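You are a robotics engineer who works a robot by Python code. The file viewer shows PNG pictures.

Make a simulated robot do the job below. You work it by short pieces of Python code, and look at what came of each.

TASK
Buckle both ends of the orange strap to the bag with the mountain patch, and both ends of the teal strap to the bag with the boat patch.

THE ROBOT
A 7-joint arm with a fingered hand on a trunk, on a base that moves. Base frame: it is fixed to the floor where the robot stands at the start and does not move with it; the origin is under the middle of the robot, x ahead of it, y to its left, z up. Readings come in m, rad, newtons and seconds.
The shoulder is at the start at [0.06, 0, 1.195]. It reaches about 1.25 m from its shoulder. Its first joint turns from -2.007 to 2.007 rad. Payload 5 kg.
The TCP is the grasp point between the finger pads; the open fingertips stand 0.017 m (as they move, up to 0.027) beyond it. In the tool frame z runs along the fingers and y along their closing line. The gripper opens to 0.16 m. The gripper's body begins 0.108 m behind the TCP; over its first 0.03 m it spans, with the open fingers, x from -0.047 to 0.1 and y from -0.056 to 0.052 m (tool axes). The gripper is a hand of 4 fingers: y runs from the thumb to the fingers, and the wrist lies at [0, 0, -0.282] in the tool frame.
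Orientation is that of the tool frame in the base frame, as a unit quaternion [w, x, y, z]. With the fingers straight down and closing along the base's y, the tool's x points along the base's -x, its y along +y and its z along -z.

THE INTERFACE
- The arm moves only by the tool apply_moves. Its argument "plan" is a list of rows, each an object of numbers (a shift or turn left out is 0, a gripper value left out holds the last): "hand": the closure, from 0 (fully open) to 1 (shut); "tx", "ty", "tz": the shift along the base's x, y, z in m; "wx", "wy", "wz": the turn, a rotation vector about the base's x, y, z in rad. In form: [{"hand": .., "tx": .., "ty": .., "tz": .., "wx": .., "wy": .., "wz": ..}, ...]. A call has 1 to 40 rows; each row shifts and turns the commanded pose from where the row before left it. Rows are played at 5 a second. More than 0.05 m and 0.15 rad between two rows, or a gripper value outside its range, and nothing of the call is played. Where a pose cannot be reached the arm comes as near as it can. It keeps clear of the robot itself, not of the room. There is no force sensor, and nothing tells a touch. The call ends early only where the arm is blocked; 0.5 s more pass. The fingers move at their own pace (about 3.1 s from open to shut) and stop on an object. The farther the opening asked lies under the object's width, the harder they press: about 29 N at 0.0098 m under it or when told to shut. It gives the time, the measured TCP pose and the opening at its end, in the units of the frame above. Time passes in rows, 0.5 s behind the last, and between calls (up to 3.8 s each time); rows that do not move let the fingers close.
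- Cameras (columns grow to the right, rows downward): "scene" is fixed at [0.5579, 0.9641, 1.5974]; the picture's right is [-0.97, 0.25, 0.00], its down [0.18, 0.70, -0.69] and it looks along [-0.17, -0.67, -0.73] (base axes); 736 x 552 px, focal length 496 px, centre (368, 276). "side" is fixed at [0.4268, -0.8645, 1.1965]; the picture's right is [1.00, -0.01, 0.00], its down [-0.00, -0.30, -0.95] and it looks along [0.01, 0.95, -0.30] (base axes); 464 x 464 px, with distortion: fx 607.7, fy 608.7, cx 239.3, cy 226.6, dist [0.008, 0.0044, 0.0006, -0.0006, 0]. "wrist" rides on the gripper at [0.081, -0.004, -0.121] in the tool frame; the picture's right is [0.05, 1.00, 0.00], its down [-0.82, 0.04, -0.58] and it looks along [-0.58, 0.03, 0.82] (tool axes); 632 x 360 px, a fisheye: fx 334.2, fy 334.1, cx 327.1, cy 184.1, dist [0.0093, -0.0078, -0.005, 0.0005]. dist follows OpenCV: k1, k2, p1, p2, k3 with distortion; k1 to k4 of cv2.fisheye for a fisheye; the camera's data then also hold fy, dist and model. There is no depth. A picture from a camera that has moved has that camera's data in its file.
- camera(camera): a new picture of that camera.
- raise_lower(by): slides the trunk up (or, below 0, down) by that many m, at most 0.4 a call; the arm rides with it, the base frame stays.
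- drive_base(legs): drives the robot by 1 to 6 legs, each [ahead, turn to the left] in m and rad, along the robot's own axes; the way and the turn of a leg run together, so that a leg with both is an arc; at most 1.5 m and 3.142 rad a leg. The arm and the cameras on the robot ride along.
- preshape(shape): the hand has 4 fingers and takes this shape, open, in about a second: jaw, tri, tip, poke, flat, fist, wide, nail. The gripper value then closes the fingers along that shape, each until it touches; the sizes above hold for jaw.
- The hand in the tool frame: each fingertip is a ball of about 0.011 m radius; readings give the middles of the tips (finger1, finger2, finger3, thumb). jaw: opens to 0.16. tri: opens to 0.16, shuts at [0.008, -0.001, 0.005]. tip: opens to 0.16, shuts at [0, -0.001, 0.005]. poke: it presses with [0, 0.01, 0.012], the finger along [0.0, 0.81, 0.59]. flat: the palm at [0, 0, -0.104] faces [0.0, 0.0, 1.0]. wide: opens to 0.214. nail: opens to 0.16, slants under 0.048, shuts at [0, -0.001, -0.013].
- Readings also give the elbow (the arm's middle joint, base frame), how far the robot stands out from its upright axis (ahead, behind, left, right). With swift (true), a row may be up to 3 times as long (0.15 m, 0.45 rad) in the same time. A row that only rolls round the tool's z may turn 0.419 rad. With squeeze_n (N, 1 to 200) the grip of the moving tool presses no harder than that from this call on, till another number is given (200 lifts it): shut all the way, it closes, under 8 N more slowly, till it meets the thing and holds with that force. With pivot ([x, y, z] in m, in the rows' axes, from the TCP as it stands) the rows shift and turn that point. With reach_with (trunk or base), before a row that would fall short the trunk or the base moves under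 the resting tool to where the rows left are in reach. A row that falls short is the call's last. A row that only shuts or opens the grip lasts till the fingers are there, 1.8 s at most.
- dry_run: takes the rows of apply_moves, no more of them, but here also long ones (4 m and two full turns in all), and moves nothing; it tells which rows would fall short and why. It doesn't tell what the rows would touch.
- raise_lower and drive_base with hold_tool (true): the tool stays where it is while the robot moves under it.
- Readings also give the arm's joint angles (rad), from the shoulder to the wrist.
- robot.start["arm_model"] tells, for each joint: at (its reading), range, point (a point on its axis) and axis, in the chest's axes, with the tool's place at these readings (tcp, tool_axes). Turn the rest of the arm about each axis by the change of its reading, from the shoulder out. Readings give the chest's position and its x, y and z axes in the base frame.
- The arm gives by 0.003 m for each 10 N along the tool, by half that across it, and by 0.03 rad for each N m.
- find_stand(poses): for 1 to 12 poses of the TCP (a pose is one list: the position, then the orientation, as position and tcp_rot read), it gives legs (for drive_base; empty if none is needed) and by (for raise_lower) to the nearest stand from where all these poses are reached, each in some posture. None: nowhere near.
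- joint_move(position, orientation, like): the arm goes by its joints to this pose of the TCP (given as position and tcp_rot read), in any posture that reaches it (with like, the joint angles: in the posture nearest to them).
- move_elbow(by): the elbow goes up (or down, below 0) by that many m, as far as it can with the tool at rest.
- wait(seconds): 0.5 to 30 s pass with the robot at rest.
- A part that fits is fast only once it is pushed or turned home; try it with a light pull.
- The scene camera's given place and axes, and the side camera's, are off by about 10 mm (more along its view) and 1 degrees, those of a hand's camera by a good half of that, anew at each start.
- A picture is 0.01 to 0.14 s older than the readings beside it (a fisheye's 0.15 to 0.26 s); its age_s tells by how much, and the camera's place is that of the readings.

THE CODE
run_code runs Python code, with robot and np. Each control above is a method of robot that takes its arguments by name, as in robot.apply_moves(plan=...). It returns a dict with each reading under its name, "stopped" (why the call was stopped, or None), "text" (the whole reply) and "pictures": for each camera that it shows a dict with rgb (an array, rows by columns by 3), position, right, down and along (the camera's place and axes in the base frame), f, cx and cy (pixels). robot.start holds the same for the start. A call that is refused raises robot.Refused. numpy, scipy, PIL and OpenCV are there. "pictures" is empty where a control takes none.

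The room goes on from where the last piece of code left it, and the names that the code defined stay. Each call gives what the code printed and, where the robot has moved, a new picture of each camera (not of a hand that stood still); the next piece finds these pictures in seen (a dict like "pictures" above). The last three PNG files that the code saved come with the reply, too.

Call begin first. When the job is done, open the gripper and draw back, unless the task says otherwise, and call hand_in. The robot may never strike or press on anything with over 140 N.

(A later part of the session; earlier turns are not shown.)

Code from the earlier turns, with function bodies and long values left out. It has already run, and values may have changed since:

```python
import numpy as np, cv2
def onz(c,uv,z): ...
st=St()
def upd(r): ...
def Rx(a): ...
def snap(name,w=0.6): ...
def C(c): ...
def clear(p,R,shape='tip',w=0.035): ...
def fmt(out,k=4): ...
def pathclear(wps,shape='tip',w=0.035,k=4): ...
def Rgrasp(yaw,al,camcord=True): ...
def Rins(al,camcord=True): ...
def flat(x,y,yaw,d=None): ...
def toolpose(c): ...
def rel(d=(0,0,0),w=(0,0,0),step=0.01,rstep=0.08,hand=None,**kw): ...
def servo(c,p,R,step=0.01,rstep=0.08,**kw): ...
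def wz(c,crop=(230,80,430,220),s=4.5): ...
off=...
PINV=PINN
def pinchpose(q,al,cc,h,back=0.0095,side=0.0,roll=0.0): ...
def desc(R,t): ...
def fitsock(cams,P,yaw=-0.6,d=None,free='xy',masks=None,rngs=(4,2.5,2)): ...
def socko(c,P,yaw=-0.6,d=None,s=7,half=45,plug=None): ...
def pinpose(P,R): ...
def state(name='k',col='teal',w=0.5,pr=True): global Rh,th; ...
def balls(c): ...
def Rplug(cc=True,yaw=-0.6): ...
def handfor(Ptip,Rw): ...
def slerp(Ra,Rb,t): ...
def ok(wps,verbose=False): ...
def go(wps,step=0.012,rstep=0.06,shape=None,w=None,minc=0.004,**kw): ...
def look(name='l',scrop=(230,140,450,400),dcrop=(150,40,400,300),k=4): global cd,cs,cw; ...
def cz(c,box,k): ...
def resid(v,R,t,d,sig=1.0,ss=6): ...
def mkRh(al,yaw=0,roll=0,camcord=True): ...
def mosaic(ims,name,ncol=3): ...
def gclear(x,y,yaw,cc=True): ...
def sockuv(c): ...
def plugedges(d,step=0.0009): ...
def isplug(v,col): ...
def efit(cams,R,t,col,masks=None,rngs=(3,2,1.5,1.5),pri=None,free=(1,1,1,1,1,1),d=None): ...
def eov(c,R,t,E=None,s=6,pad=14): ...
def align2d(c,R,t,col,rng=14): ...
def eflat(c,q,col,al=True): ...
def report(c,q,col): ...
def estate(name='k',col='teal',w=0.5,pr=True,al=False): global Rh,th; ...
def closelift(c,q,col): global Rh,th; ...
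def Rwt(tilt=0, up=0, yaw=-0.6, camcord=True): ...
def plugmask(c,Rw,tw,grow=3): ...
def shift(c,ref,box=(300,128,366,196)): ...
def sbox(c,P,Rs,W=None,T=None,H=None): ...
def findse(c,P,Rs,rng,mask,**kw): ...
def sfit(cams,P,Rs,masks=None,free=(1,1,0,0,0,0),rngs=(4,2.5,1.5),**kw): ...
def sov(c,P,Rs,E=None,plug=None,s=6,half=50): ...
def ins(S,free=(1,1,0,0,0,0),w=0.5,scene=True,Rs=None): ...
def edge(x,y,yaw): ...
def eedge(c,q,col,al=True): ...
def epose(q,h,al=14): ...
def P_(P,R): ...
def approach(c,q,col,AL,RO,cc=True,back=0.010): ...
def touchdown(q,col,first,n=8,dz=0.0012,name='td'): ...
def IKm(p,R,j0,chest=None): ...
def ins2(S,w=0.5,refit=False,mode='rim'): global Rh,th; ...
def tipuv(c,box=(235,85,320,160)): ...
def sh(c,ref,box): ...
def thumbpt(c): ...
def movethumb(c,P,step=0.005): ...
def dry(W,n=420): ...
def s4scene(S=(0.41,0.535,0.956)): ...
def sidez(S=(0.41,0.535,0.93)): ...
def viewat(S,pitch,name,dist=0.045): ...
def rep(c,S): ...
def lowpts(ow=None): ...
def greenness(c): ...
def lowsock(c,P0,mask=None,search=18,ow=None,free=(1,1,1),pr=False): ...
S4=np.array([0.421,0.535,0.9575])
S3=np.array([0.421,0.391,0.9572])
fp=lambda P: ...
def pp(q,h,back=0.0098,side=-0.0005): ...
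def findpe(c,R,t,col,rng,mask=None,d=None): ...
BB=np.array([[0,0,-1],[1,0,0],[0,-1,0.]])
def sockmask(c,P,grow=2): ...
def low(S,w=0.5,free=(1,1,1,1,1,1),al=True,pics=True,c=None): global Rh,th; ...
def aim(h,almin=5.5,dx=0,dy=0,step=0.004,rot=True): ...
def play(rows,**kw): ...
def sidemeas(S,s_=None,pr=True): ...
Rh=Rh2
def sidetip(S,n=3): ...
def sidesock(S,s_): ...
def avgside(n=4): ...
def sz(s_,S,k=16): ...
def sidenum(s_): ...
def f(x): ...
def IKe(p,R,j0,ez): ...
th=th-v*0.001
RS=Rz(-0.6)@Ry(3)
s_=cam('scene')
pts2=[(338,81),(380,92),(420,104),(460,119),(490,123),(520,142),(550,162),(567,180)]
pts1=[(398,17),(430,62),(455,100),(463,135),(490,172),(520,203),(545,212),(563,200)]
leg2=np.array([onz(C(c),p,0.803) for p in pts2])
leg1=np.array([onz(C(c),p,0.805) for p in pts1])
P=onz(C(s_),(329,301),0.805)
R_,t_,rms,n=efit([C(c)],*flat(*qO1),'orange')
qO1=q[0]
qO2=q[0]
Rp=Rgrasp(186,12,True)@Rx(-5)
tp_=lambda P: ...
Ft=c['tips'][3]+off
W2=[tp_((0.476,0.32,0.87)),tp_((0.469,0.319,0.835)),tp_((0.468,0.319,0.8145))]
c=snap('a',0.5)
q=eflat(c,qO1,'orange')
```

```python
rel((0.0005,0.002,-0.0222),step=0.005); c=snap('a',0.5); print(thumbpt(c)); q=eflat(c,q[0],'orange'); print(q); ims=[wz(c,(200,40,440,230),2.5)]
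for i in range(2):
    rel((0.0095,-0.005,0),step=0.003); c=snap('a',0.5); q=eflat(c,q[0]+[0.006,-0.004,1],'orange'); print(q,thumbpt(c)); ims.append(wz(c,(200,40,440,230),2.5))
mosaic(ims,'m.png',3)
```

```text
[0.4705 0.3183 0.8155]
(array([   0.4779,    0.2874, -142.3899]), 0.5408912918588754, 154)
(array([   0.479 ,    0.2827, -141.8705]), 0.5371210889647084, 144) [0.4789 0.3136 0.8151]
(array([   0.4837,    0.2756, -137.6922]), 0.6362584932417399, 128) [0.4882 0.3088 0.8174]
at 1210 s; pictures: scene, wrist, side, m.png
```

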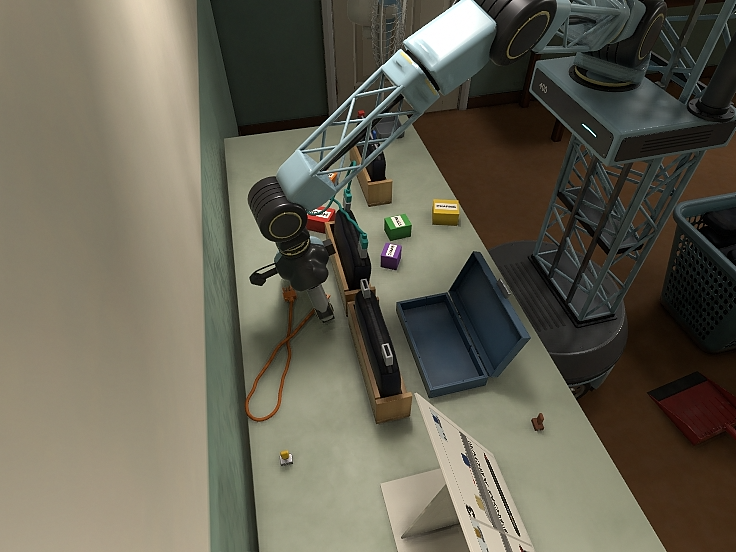

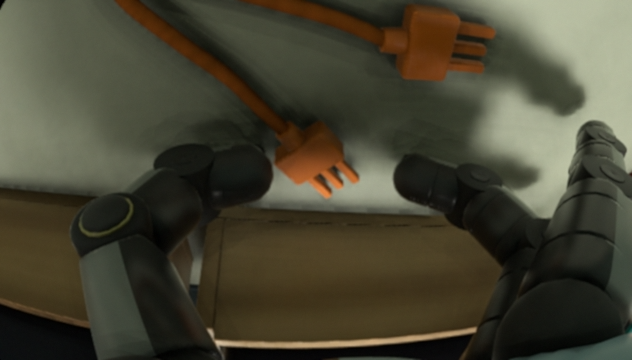

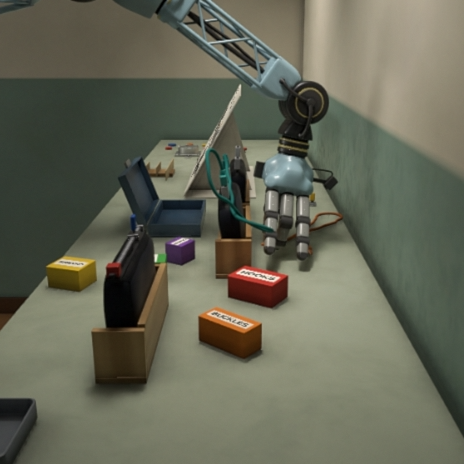

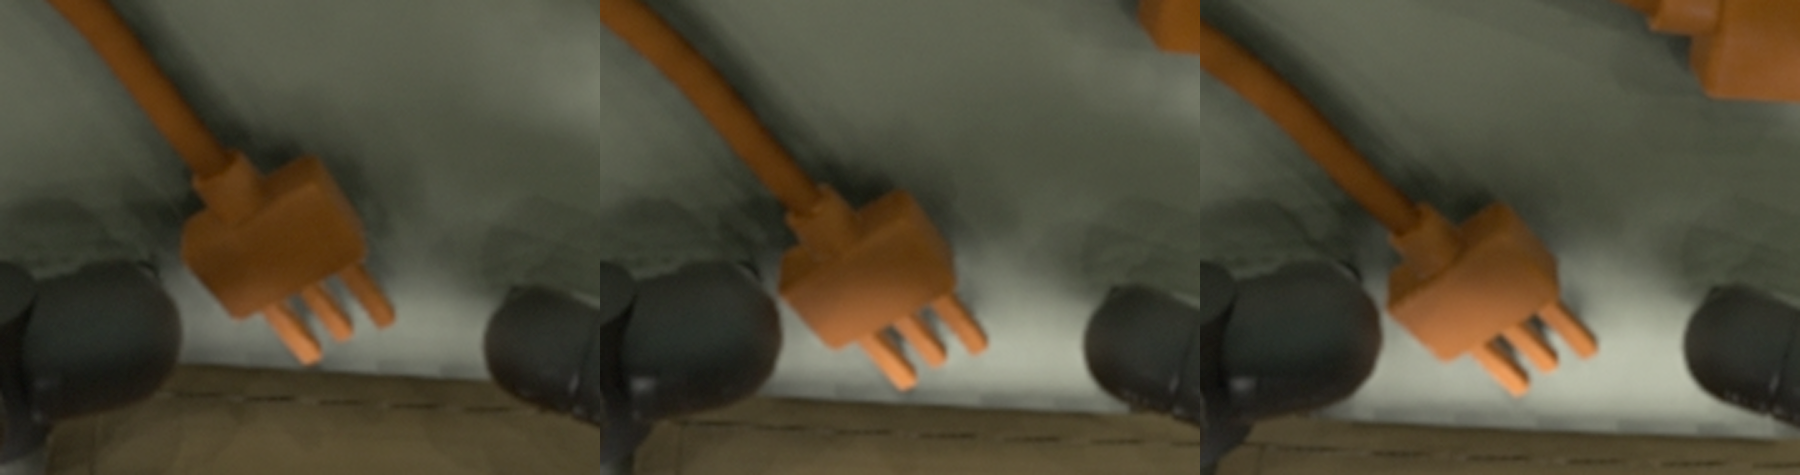

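```python
rel((0.006,-0.005,-0.001),step=0.003); c=snap('a',0.5); q=eflat(c,q[0]+[0.005,-0.006,1],'orange'); print(q,thumbpt(c))
rel((0,0.003,0),step=0.003); rel((0.004,-0.003,0.03),step=0.006); upd(robot.apply_moves(plan=[{'hand':0.76}],squeeze_n=24))
c=snap('a',0.5); q=eflat(c,q[0],'orange'); print(q); qO1=q[0]; qO1[2]%=360; q=eflat(c,qO2,'orange'); print(q); qO2=q[0]
for dy in (-16,-13,-10,-7):
    p,R=pinchpose(qO1+[0,0,dy],8,True,0,0.009,0,2.0); d=clear(p,R,'nail',0.036); d.pop('table'); print(dy,(p+R@PINV).round(4),fmt(d,4))
```

```text
(array([   0.49  ,    0.2695, -133.9228]), 0.6513223142628651, 119) [0.4955 0.3032 0.815 ]
(array([   0.4896,    0.271 , -134.0811]), 0.4956013614266117, 135)
(array([  0.5525,   0.2389, -83.7829]), 0.4054606601126616, 168)
-16 [0.4974 0.2755 0.8115] standM 0.004(thumb), standB 0.006(thumb), bagM 0.015(thumb), bagB 0.015(palm)
-13 [0.4972 0.2759 0.8115] standM 0.001(thumb), standB 0.002(thumb), bagM 0.013(thumb), bagB 0.013(palm)
-10 [0.4969 0.2763 0.8115] standB -0.002(thumb), standM -0.001(thumb), bagB 0.012(palm), bagM 0.012(thumb)
-7 [0.4966 0.2767 0.8115] standB -0.006(thumb), standM -0.002(thumb), bagB 0.010(palm), bagM 0.011(thumb)
at 1215 s; pictures: scene, wrist, side
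```

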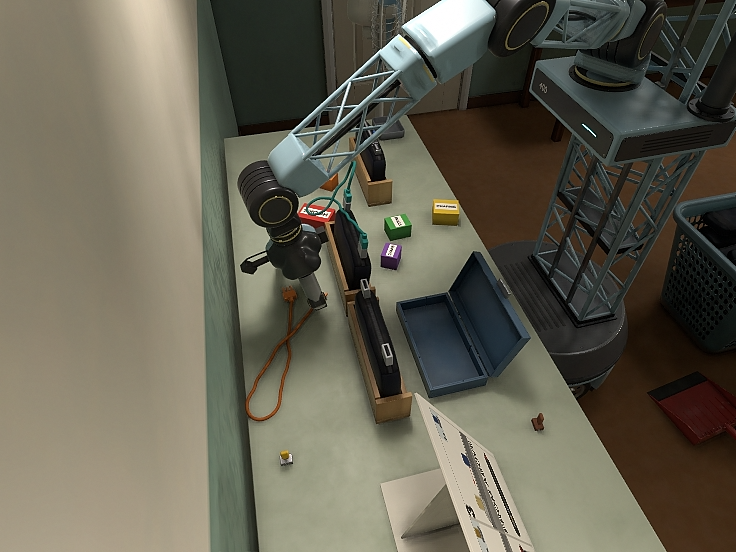

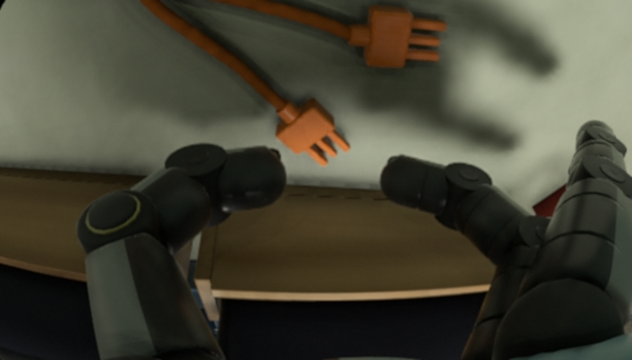

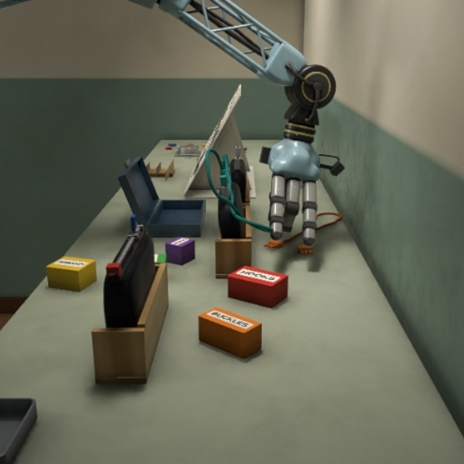

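```python
upd(robot.apply_moves(plan=[{'hand':0.6}],squeeze_n=24)); c=snap('a',0.5); Ft=c['tips'][3]+off; print(Ft)
Rp=Rgrasp(193,-9,True)@Rx(-8)
W2=[tp_((0.522,0.275,0.87)),tp_((0.523,0.246,0.84)),tp_((0.523,0.246,0.8145))]
pathclear(W2+[tp_((0.572,0.243,0.8145))],'nail',0.063,k=4)
go(W2[:2],step=0.008); c=snap('a',0.5); print(thumbpt(c)); q=eflat(c,qO2,'orange'); print(q)
```

```text
[ 0.0015 -0.0442 -0.0016]
 leg 0 curl 0.004(sparetip), table 0.034(thumb), standB 0.035(sparetip), wall 0.041(cam)
 leg 1 curl 0.005(spare), bagB 0.028(palm), table 0.040(thumb), S2 0.043(palm)
 leg 2 curl 0.005(spare), bagB 0.013(palm), table 0.015(thumb), standB 0.042(palm)
 leg 3 curl 0.005(spare), wall 0.012(cam), bagB 0.013(palm), table 0.015(thumb)
[0.5219 0.2439 0.8413]
(array([  0.5523,   0.2388, -82.9137]), 0.22642935512889836, 176)
at 1220 s; pictures: scene, wrist, side
```

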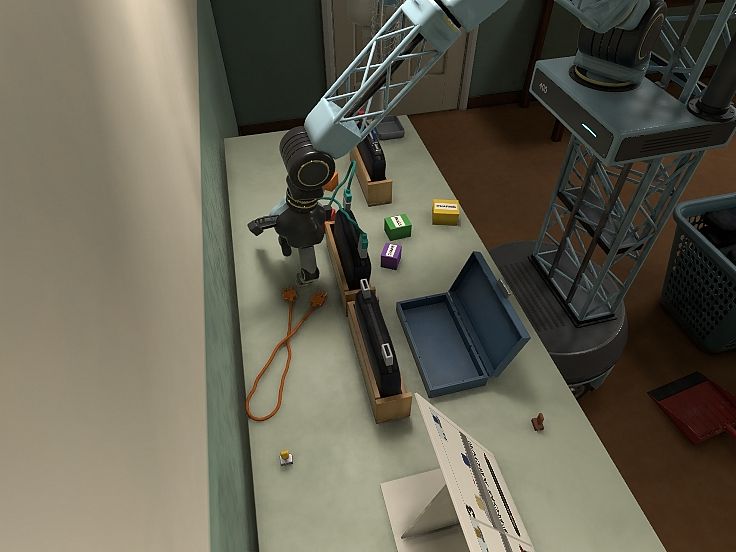

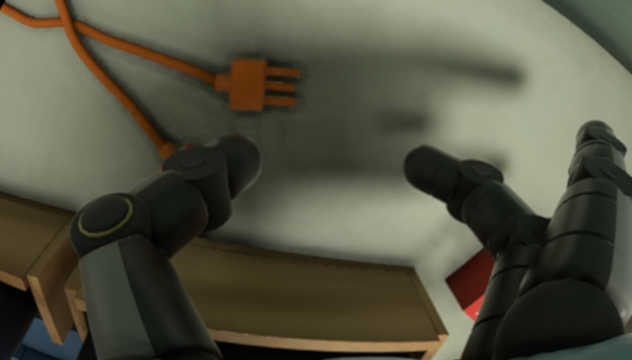

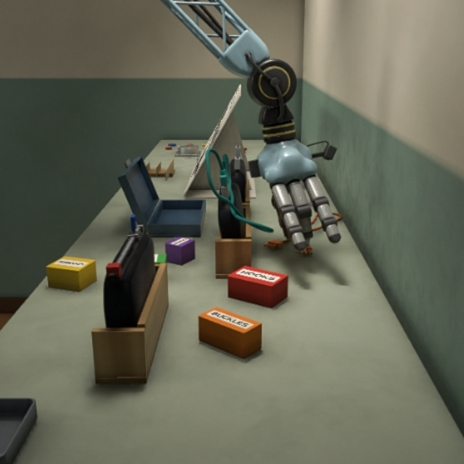

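```python
rel((0.002,0.007,-0.0268),step=0.005); c=snap('a',0.5); print(thumbpt(c)); ims=[wz(c,(140,20,380,210),2.5)]
for i in range(2):
    rel((0.0225,0,0),step=0.004); c=snap('a',0.5); print(thumbpt(c)); ims.append(wz(c,(140,20,380,210),2.5))
rel((-0.004,0,0)); rel((-0.01,0,0.03),step=0.008); c=snap('a',0.5)
mosaic(ims,'m.png',3)
```

```text
[0.5228 0.2507 0.8159]
[0.5451 0.2485 0.8151]
[0.5689 0.2499 0.8157]
at 1229 s; pictures: scene, wrist, side, m.png
```

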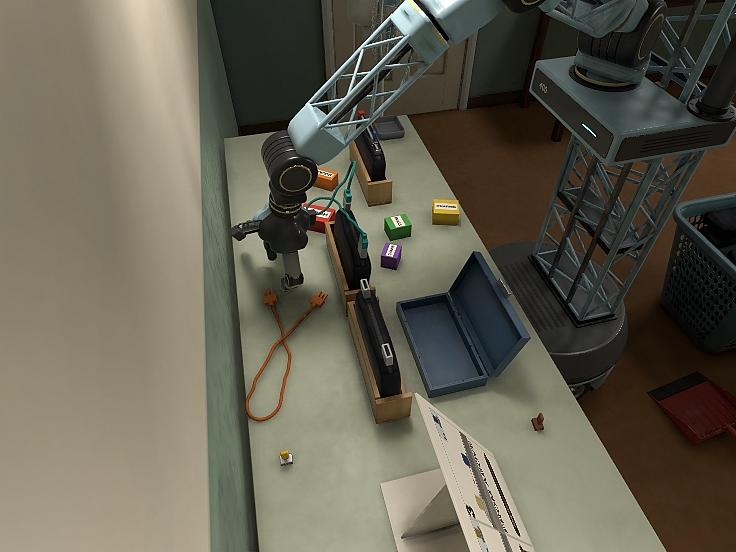

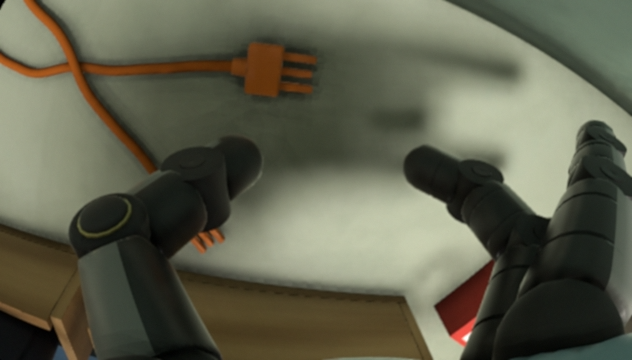

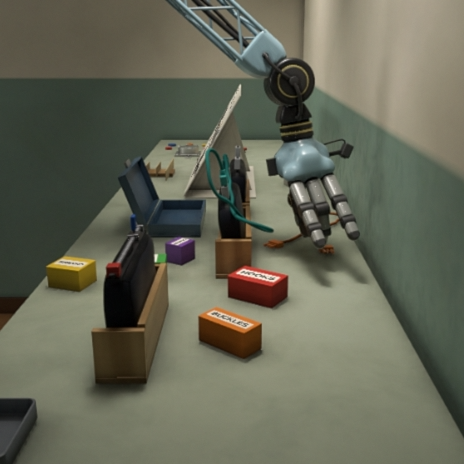

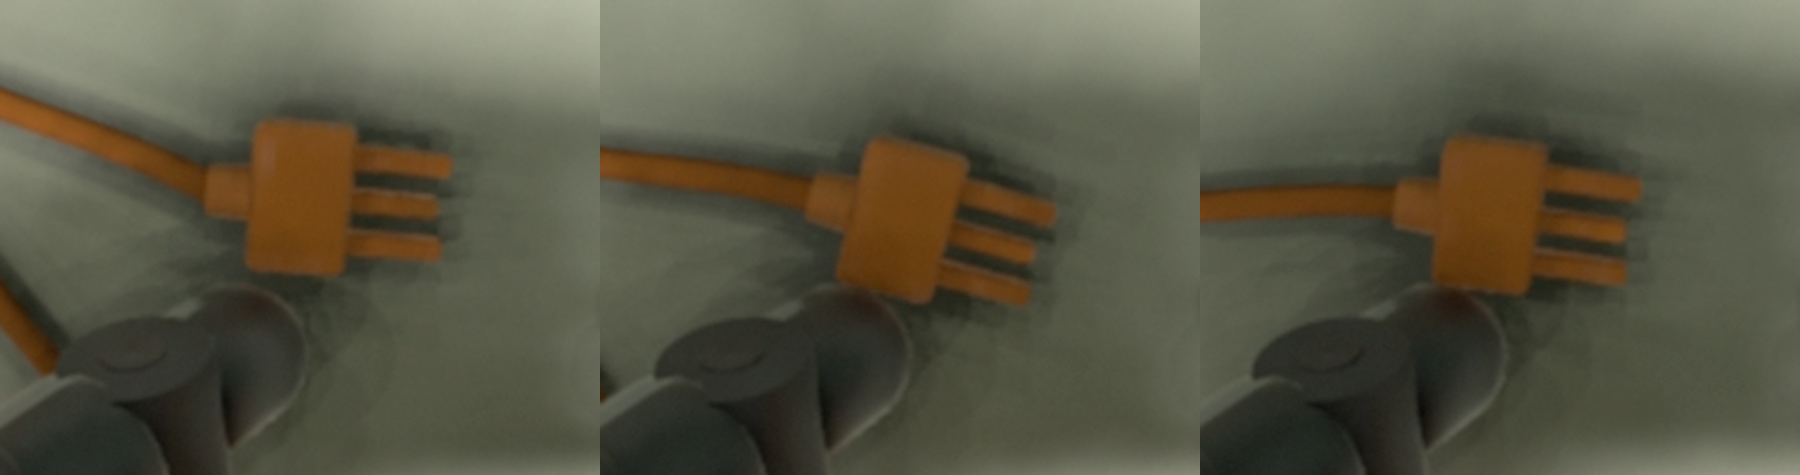

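```python
q=eflat(c,np.array([0.595,0.238,278]),'orange'); print(q); qO2=q[0]
Rp=Rgrasp(192,10,True)@Rx(-7)
W2=[tp_((0.52,0.285,0.86)),tp_((0.478,0.298,0.84))]
pathclear(W2+[tp_((0.476,0.298,0.8145)),tp_((0.503,0.278,0.8145))],'nail',0.063,k=4)
go(W2,step=0.008); c=snap('a',0.5); print(thumbpt(c)); q=eflat(c,qO1,'orange'); print(q); q=q[0]
a=np.array([np.cos(np.radians(q[2])),np.sin(np.radians(q[2]))]); nl=np.array([a[1],-a[0]]); P=np.r_[q[:2]-0.007*a+0.030*nl,0.8145]; print(P,nl)
movethumb(c,P); c=snap('a',0.5); ims=[wz(c,(160,40,400,230),2.5)]
for i in range(2):
    rel((0.0135,-0.0095,0),step=0.003); c=snap('a',0.5); q=eflat(c,q+[0.009,-0.008,3],'orange')[0]; print(q,thumbpt(c)); ims.append(wz(c,(160,40,400,230),2.5))
mosaic(ims,'m.png',3)
```

```text
(array([  0.5947,   0.24  , -84.6922]), 0.3197992071959518, 189)
 leg 0 wall 0.022(cam), curl 0.028(sparetip), table 0.043(thumb), bagB 0.056(palm)
 leg 1 curl -0.001(sparetip), standB 0.018(thumb), wall 0.022(cam), standM 0.024(thumb)
 leg 2 curl 0.000(sparetip), table 0.015(thumb), standB 0.016(thumb), bagB 0.017(palm)
 leg 3 curl 0.013(spare), table 0.015(thumb), standB 0.016(thumb), bagB 0.017(palm)
[0.4767 0.2958 0.8415]
(array([   0.4905,    0.2725, -137.314 ]), 0.39696251662737186, 170)
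[0.4753 0.2993 0.8145] [-0.678   0.7351]
[   0.5014    0.2644 -131.3462] [0.4901 0.2888 0.8155]
[   0.5149    0.2537 -125.0847] [0.5026 0.2779 0.8174]
at 1240 s; pictures: scene, wrist, side, m.png
```

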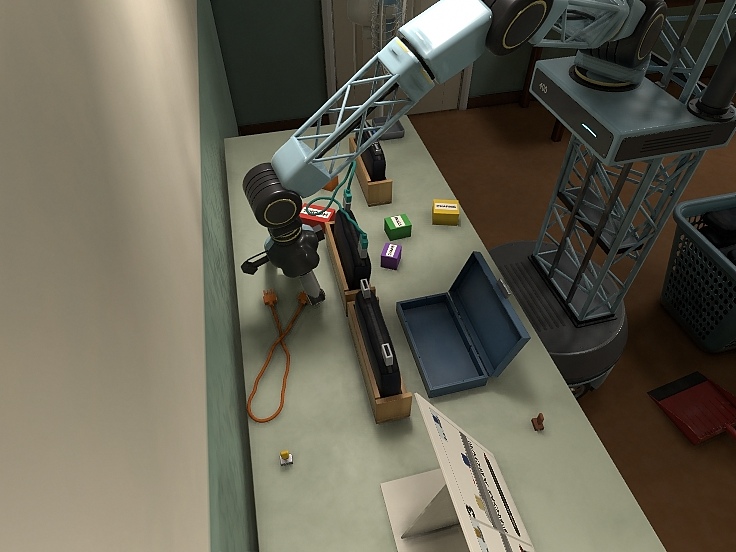

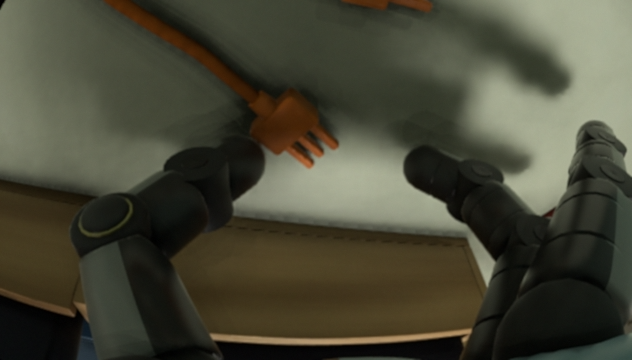

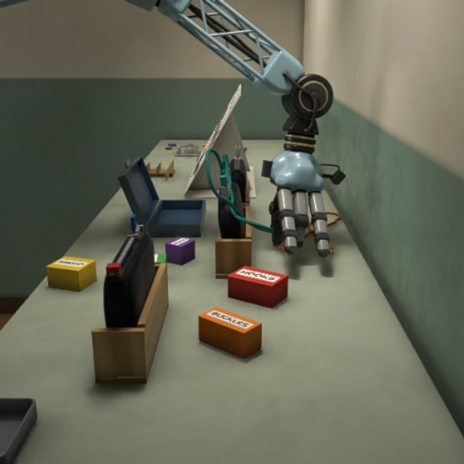

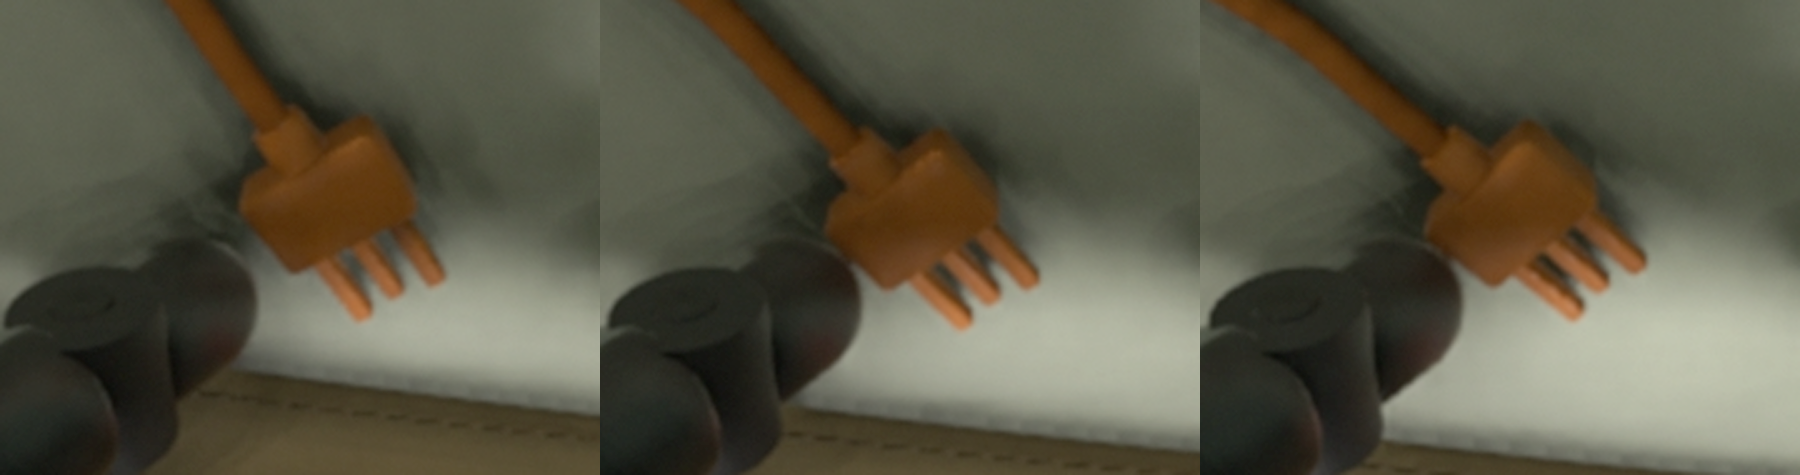

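```python
rel((-0.003,0.003,0),step=0.003); rel((0,0,0.035),step=0.007); upd(robot.apply_moves(plan=[{'hand':0.76}],squeeze_n=24))
c=snap('a',0.5); qO1=eflat(c,q,'orange')[0]; qO1[2]%=360; print(qO1)
AL,RO,DY=6,1.7,-1.5
def pp(q,h,back=0.0095,side=0.0): return pinchpose(q+[0,0,DY],AL,True,h,back,side,RO)
W2=[pinpose((0.52,0.262,0.875),Rgrasp(205,8,True)@Rx(-3)),pp(qO1,0.04)]
pathclear(W2+[pp(qO1,0)],'nail',0.036,k=4); go(W2,step=0.008,rstep=0.07)
c=snap('h',0.5); q=eflat(c,qO1,'orange')[0]; q=report(c,q,'orange'); print(st.r['joint angles'])
Rg=st.R.copy()
WC=[pinpose((0.522,0.265,0.86),Rg),pinpose((0.525,0.30,0.95),Rg),pinpose((0.48,0.36,0.995),Rg),pinpose((0.421,0.391,0.99),Rg),pinpose((0.421,0.391,0.963),Rg)]
pathclear(WC,'nail',0.022,k=4); print(dry(WC))
```

```text
[  0.5159   0.2547 235.3156]
 leg 0 curl 0.008(sparetip), standB 0.037(thumb), wall 0.043(cam), bagM 0.044(thumb)
 leg 1 standB 0.010(thumb), bagB 0.018(thumb), wall 0.022(sparetip), standM 0.031(thumb)
 leg 2 table 0.002(thumb), standB 0.004(thumb), bagB 0.018(thumb), wall 0.022(sparetip)
q [   0.5144    0.2539 -122.1882] rms 0.24 n 242 pinch: back 0.0087 right -0.0013 z 0.8527 hand yaw -126.0 uv [327.1  133.63] tcpz 0.8408
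[-0.48, 1.084, -0.239, 1.204, 0.15, 0.942, 0.899]
 leg 0 standB 0.013(thumb), bagB 0.020(thumb), wall 0.022(sparetip), table 0.029(sparein)
 leg 1 standB 0.016(thumb), wall 0.019(sparetip), bagB 0.021(thumb), bagM 0.030(thumb)
 leg 2 wall 0.019(sparetip), S3 0.024(thumb), bagM 0.036(thumb), bagB 0.044(thumb)
 leg 3 S3 0.020(thumbtip), bagM 0.049(thumbtip), S2 0.059(sparein), wall 0.065(sparetip)
 leg 4 S3 0.001(thumbtip), bagM 0.022(thumbtip), bagB 0.050(sparein), S2 0.051(sparein)
every row is in reach
at 1248 s; pictures: scene, wrist, side
```

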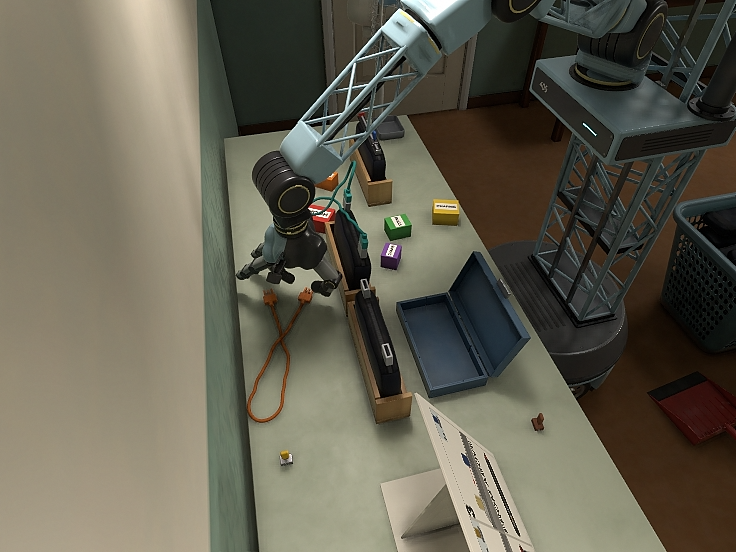

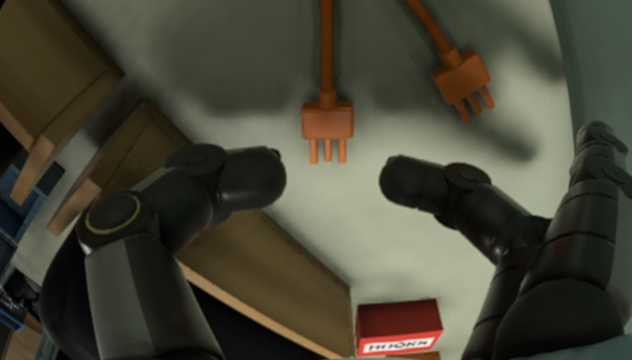

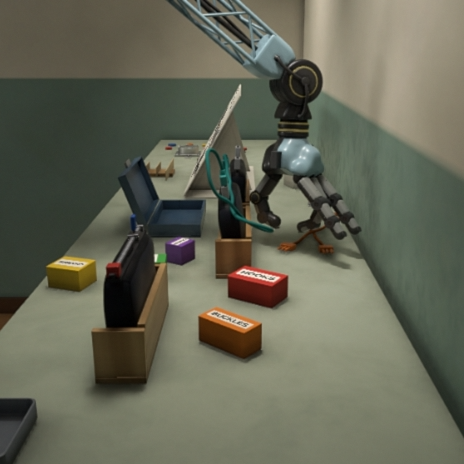

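```python
DY=-2; q[2]%=360
p,Rq=pp(q,0.014,side=0.001); servo(c,p,Rq,step=0.005,rstep=0.04); c=snap('h',0.5); q=eflat(c,q,'orange')[0]; q=report(c,q,'orange'); q[2]%=360
p,Rq=pp(q,0.004,side=0.001); servo(c,p,Rq,step=0.003); c=snap('h',0.5); q=eflat(c,q,'orange')[0]; q=report(c,q,'orange')
q,c=touchdown(q,'orange',0.001,n=4); p0,R_=toolpose(c); print([(p0+R_@(t+off)).round(4) for t in c['tips']],c['tips'])
```

```text
q [   0.5175    0.255  -122.1441] rms 0.25 n 228 pinch: back 0.0093 right -0.0016 z 0.8251 hand yaw -124.5 uv [328.51 165.44] tcpz 0.8130
q [   0.5156    0.2527 -122.1466] rms 0.36 n 214 pinch: back 0.0102 right -0.0015 z 0.8161 hand yaw -124.2 uv [328.8  179.08] tcpz 0.8031
q [   0.517     0.2535 -122.1373] rms 0.27 n 212 pinch: back 0.0092 right -0.0016 z 0.8131 hand yaw -124.2 uv [328.91 181.55] tcpz 0.8023
q [   0.5171    0.2536 -122.1064] rms 0.28 n 214 pinch: back 0.0091 right -0.0016 z 0.8131 hand yaw -124.2 uv [328.94 181.43] tcpz 0.8023
q [   0.5154    0.2537 -121.8669] rms 0.33 n 214 pinch: back 0.0103 right -0.0015 z 0.8128 hand yaw -124.0 uv [328.99 183.72] tcpz 0.8004
q [   0.5161    0.2538 -122.0152] rms 0.27 n 214 pinch: back 0.0098 right -0.0015 z 0.8110 hand yaw -124.1 uv [329.21 185.6 ] tcpz 0.7986
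q [   0.5163    0.2542 -122.1025] rms 0.29 n 212 pinch: back 0.0094 right -0.0008 z 0.8113 hand yaw -124.1 uv [330.75 184.4 ] tcpz 0.7988
[array([0.6436, 0.2164, 0.8151]), array([0.547 , 0.2442, 0.8115]), array([0.61  , 0.1667, 0.8202]), array([0.497 , 0.2785, 0.8123])] [[ 0.0301  0.1253 -0.0157]
 [-0.0005  0.0296 -0.0121]
 [-0.0301  0.1253 -0.0148]
 [-0.0001 -0.031  -0.0148]]
at 1256 s; pictures: scene, wrist, side
```

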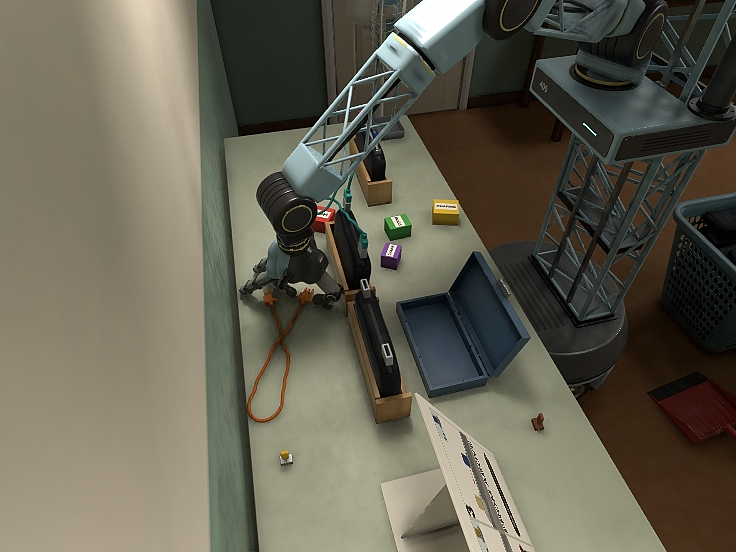

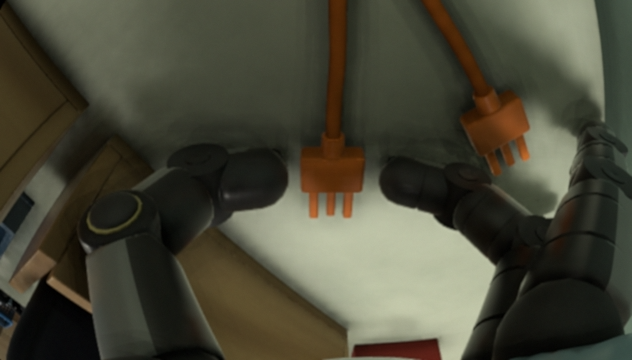

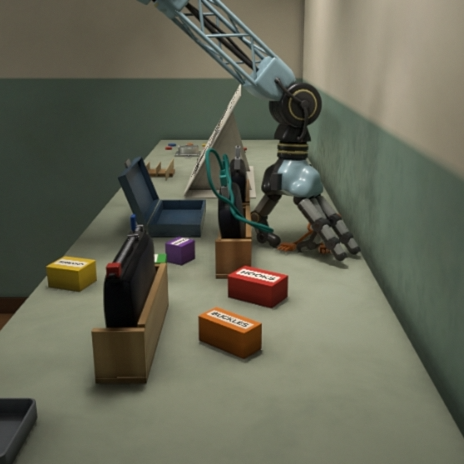

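```python
closelift(c,q,'orange'); Rg=st.R.copy()
WC=[pinpose((0.523,0.267,0.865),Rg),pinpose((0.528,0.305,0.95),Rg),pinpose((0.485,0.365,0.992),Rg),pinpose((0.423,0.393,0.987),Rg)]
if st.r['gripper_width']>0.0172:
    go(WC,step=0.018); c,Rw,tw=estate('k','orange',al=True)
    P,yw,d_,res,n=fitsock([C(c)],S3,-0.6,free='xy',masks=[plugmask(c,Rw,tw,2)],rngs=(6,4,2.5,1.5)); print(P,res,n)
    mosaic([estate.im,sov(C(c),S3,RS,None,(Rw,tw),s=5,half=70),sov(C(c),P,RS,None,None,s=5,half=70)],'n.png',3)
```

```text
alpha 1.9  yaw 1.3 roll 0.3  pinch in plug frame[-0.0023 -0.0086  0.0052] rms 0.22 n 196 w 0.022 | tip [0.507  0.2401 0.8094] axis [-0.542 -0.838  0.067]
alpha 0.3  yaw 1.2 roll 0.7  pinch in plug frame[-0.0023 -0.0086  0.0055] rms 0.22 n 200 w 0.022 | tip [0.5049 0.2411 0.8195] axis [-0.542 -0.835  0.097]
alpha 0.3  yaw 1.1 roll 0.3  pinch in plug frame[-0.0023 -0.0085  0.0054] rms 0.19 n 193 w 0.0205 | tip [0.5061 0.2406 0.821 ] axis [-0.541 -0.835  0.097]
alpha 0.6  yaw 1.1 roll 0.9  pinch in plug frame[-0.002  -0.0083  0.0047] rms 0.21 n 191 w 0.0192 | tip [0.5064 0.2407 0.8214] axis [-0.542 -0.836  0.091]
[[0.0298, 0.0985, 0.0028], [-0.0001, 0.0186, -0.0131], [-0.0298, 0.0946, 0.0042], [-0.0004, -0.0247, -0.014]]
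alpha -0.8  yaw 0.8 roll 0.6  pinch in plug frame[-0.0019 -0.0087  0.0048] rms 0.23 n 178 w 0.0192 | tip [0.4066 0.3671 0.9846] axis [-0.545 -0.83   0.118]
[0.42   0.3918 0.9572] 0.058054371025314654 9
at 1269 s; pictures: scene, wrist, side, m.png, n.png
```

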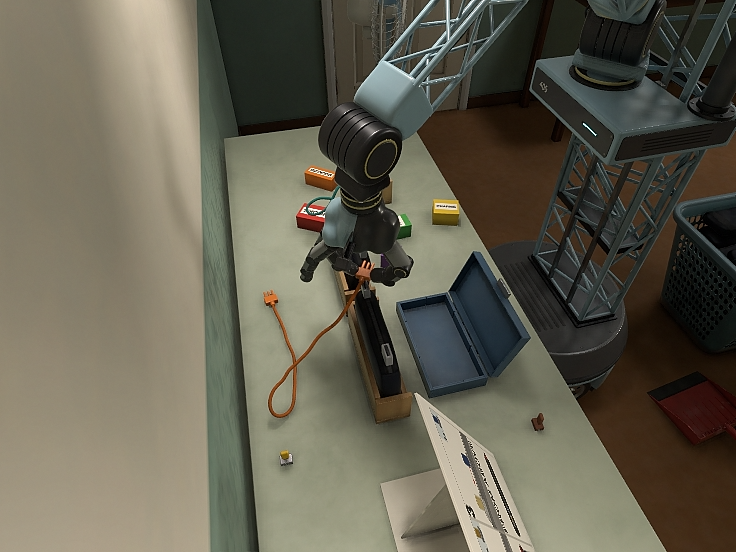

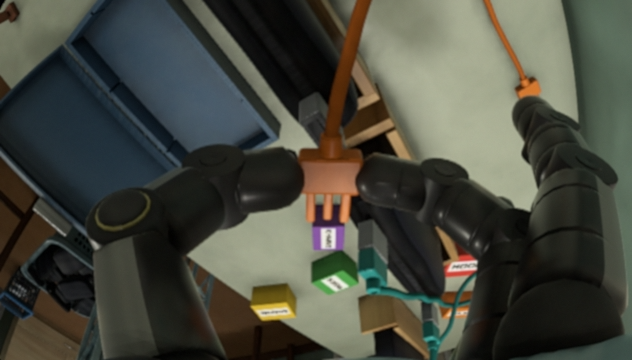

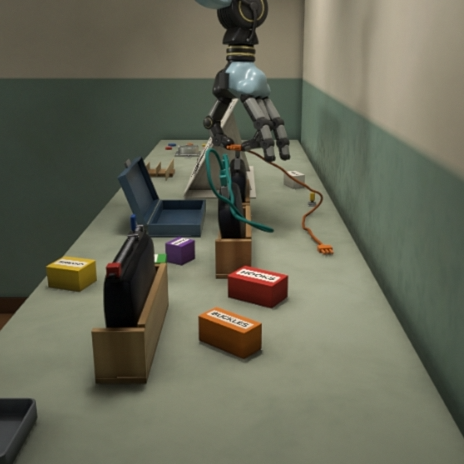

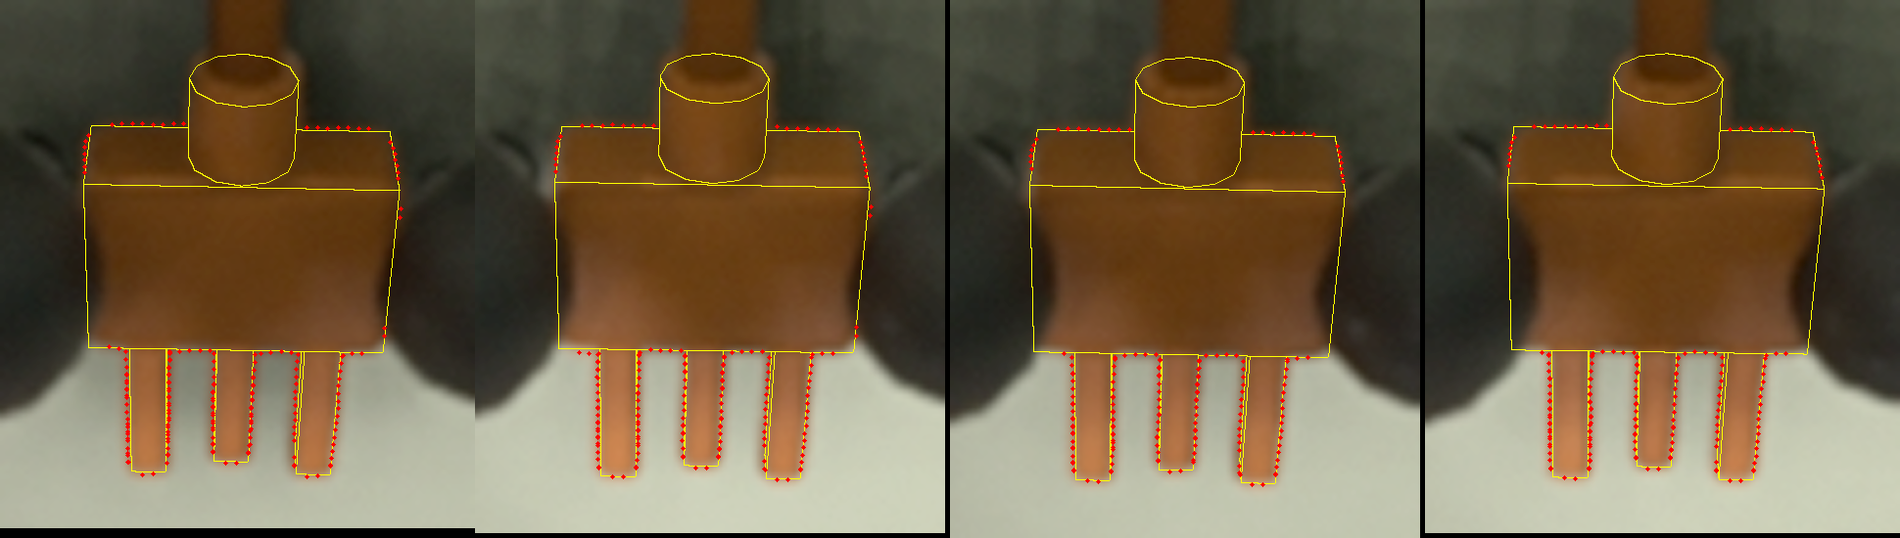

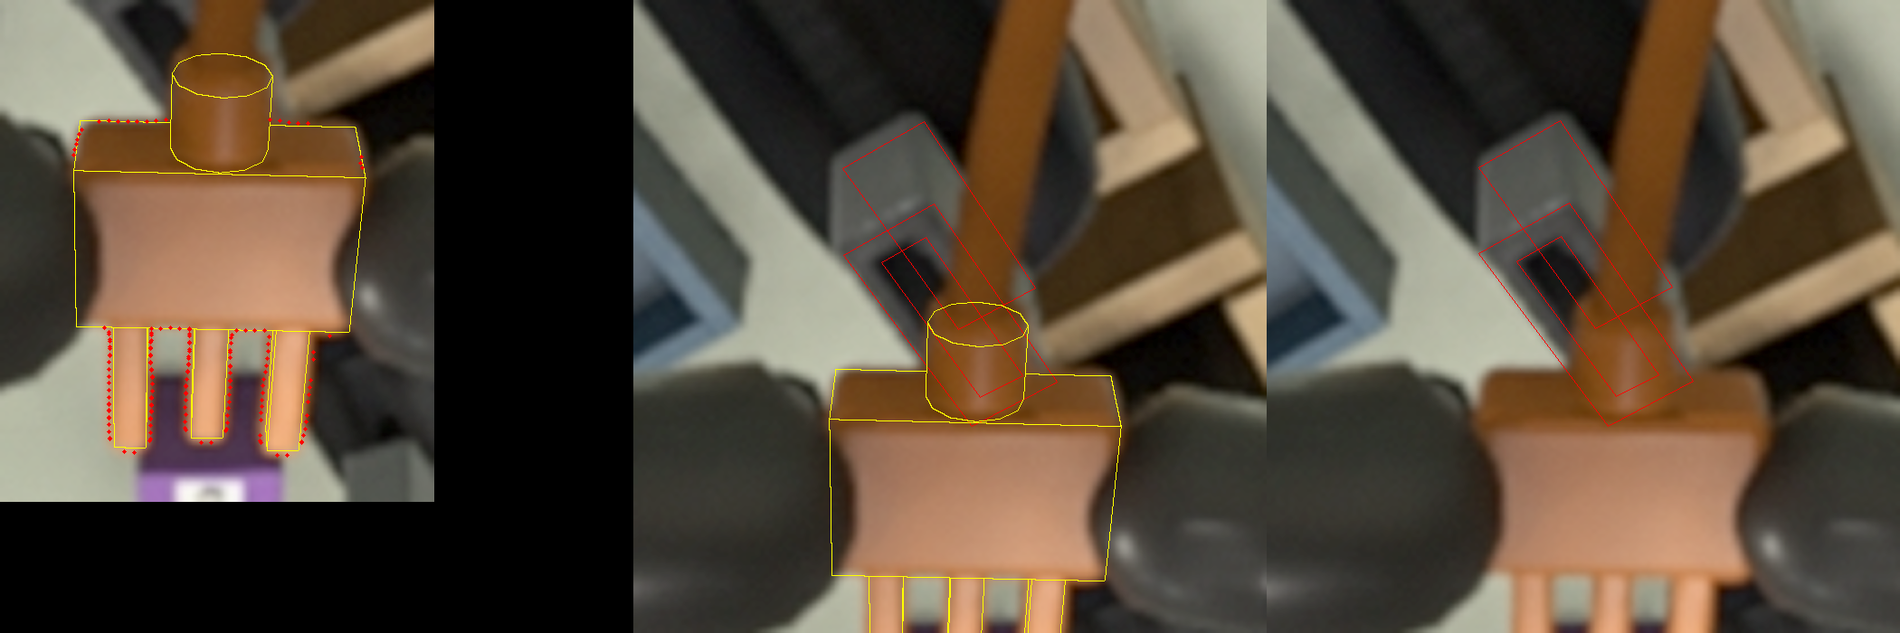

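```python
Rt=RS@Rgrasp(236,8,True); bc=th+Rh@[0,-0.0086,0]; Pc=np.r_[P[:2],0.9572]
servo(c,Pc+[0,0,0.0048+0.005]-Rt@bc,Rt,step=0.005,rstep=0.03); c,Rw,tw=estate('k','orange',al=True); ims=[estate.im]
def pz(c): p0,R_=toolpose(c); return (c['tp']+R_@PINV).round(4)
print(pz(c),(tw+Rw@[0,-0.0086,0]).round(4))
servo(c,Pc+[0,0,0.0048-0.001]-toolpose(c)[1]@bc,toolpose(c)[1],step=0.002); c,Rw,tw=estate('k','orange'); print(pz(c)); ims.append(estate.im)
upd(robot.apply_moves(plan=[{},{},{}],squeeze_n=3)); c,Rw,tw=estate('k','orange'); print(pz(c)); ims.append(estate.im)
rel((0,0,-0.003),step=0.001); c,Rw,tw=estate('k','orange'); print(pz(c)); ims.append(estate.im)
mosaic(ims,'m.png',4)
```

```text
alpha -3.5  yaw -0.0 roll 0.7  pinch in plug frame[-0.0017 -0.0086  0.0052] rms 0.22 n 172 w 0.0192 | tip [0.4054 0.3703 0.9742] axis [-0.542 -0.809  0.228]
[0.4227 0.3943 0.9729] [0.4197 0.3915 0.9682]
alpha 0.8  yaw -0.0 roll -0.1  pinch in plug frame[-0.0019 -0.0086  0.0035] rms 0.26 n 183 w 0.0202 | tip [0.4049 0.3705 0.9699] axis [-0.554 -0.82   0.147]
[0.4236 0.3932 0.9699]
alpha 8.5  yaw -2.7 roll -2.0  pinch in plug frame[-0.0009 -0.0091  0.001 ] rms 0.19 n 159 w 0.0193 | tip [0.406  0.3701 0.966 ] axis [-0.602 -0.798  0.021]
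[0.4225 0.3943 0.9663]
alpha 8.2  yaw -2.9 roll -1.6  pinch in plug frame[-0.0007 -0.0094 -0.0011] rms 0.24 n 153 w 0.0194 | tip [0.4074 0.3701 0.9654] axis [-0.606 -0.795  0.026]
[0.4225 0.3944 0.9645]
at 1278 s; pictures: scene, wrist, side, m.png
```

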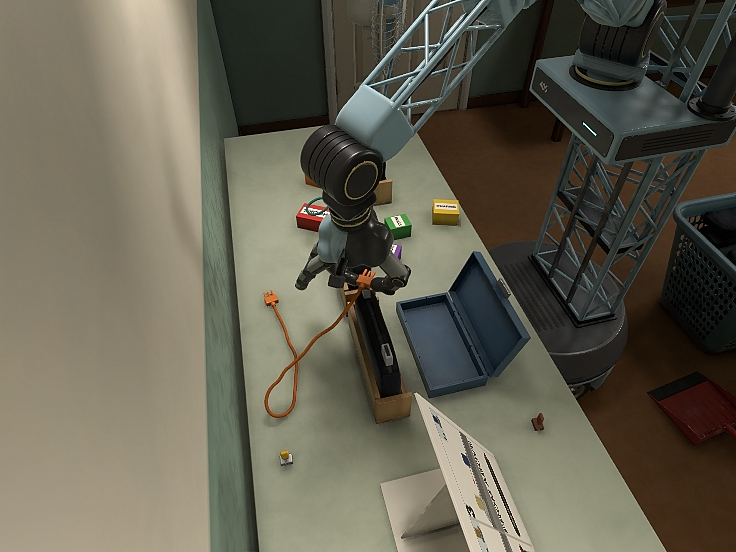

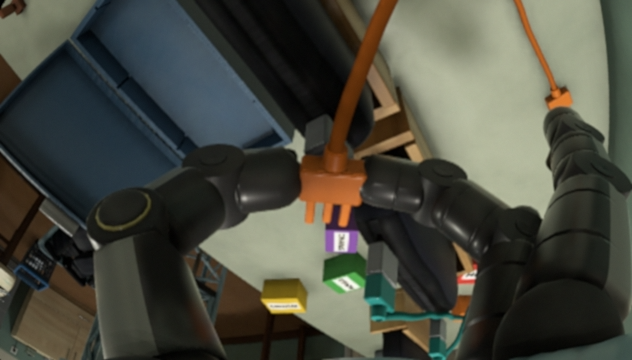

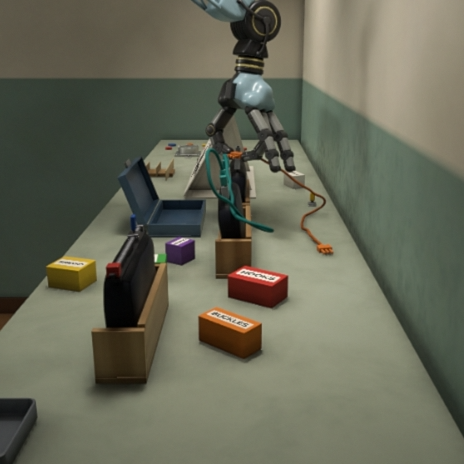

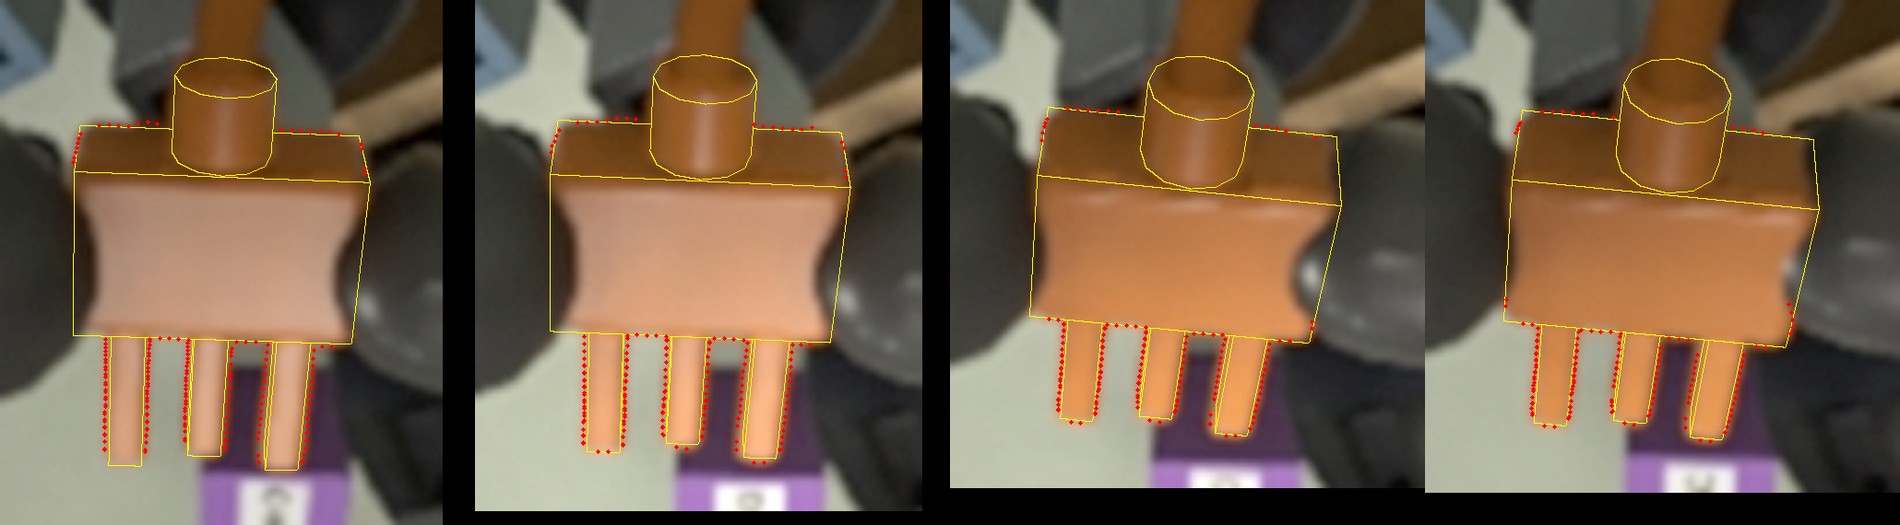

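```python
upd(robot.apply_moves(plan=[{},{},{}],squeeze_n=12)); c,Rw,tw=estate('k','orange'); ims=[estate.im]
upd(robot.apply_moves(plan=[{},{},{}],squeeze_n=24)); c,Rw,tw=estate('k','orange'); ims.append(estate.im)
rel((0,0,0.012),step=0.003); rel((0.02,0,0.03),step=0.008); c,Rw,tw=estate('k','orange'); ims.append(estate.im); print(c['tips'],st.r['joint angles'],st.r['elbow'])
mosaic(ims,'m.png',3)
Rf=RS@BB@Rh.T; print('hand al for insertion %.1f'%np.degrees(np.arcsin(-Rf[2,2])),Rf.round(2))
for yw in (200,180,165):
    WD=[pinpose((0.47,0.44,1.03),Rgrasp(yw,-10,True)),pinpose((0.46,0.50,1.035),Rgrasp((yw+180)/2,-45,True)),pinpose((0.44,0.53,1.025),Rins(18,True)),handfor(S4+[0,0,0.008],RS@BB),handfor(S4-[0,0,0.022],RS@BB)]
    print(yw,dry(WD))
pathclear(WD,'nail',0.02,k=4)
```

```text
alpha 7.1  yaw -2.5 roll -0.4  pinch in plug frame[-0.0004 -0.0092 -0.0017] rms 0.20 n 143 w 0.0189 | tip [0.4081 0.3698 0.9662] axis [-0.6   -0.799  0.046]
alpha 6.8  yaw -2.2 roll -0.4  pinch in plug frame[-0.0002 -0.0093 -0.0018] rms 0.17 n 143 w 0.0176 | tip [0.4079 0.3694 0.9671] axis [-0.592 -0.804  0.049]
alpha 6.4  yaw -1.5 roll -1.0  pinch in plug frame[-0.0004 -0.0088 -0.0025] rms 0.32 n 150 w 0.0169 | tip [0.4264 0.3694 1.008 ] axis [-0.584 -0.81   0.058]
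[[ 0.0303  0.0953  0.0043]
 [ 0.      0.0171 -0.0129]
 [-0.0293  0.0955  0.0042]
 [-0.0004 -0.023  -0.0154]] [-0.634, 0.92, -0.215, 1.166, 0.141, 1.241, 1.03] [0.0883, 0.2448, 1.4573]
hand al for insertion 9.4 [[ 0.16  0.01  0.99]
 [ 0.03 -1.    0.  ]
 [ 0.99  0.03 -0.16]]
200 every row is in reach
180 every row is in reach
165 every row is in reach
 leg 0 S2 0.032(sparein), S3 0.034(thumbtip), bagM 0.062(fingertip), bagB 0.070(sparein)
 leg 1 S3 0.034(sparein), S2 0.037(sparetip), bagM 0.063(sparein), S4 0.071(thumbtip)
 leg 2 S3 0.026(sparetip), bagM 0.050(sparein), S4 0.053(thumbtip), board 0.065(thumb)
 leg 3 S3 -0.004(sparetip), S4 0.020(thumbtip), bagM 0.020(sparein), lid 0.043(wrist)
 leg 4 bagM -0.010(sparein), S3 -0.006(sparetip), S4 -0.003(fingertip), lid 0.015(wrist)
at 1287 s; pictures: scene, wrist, side, m.png
```

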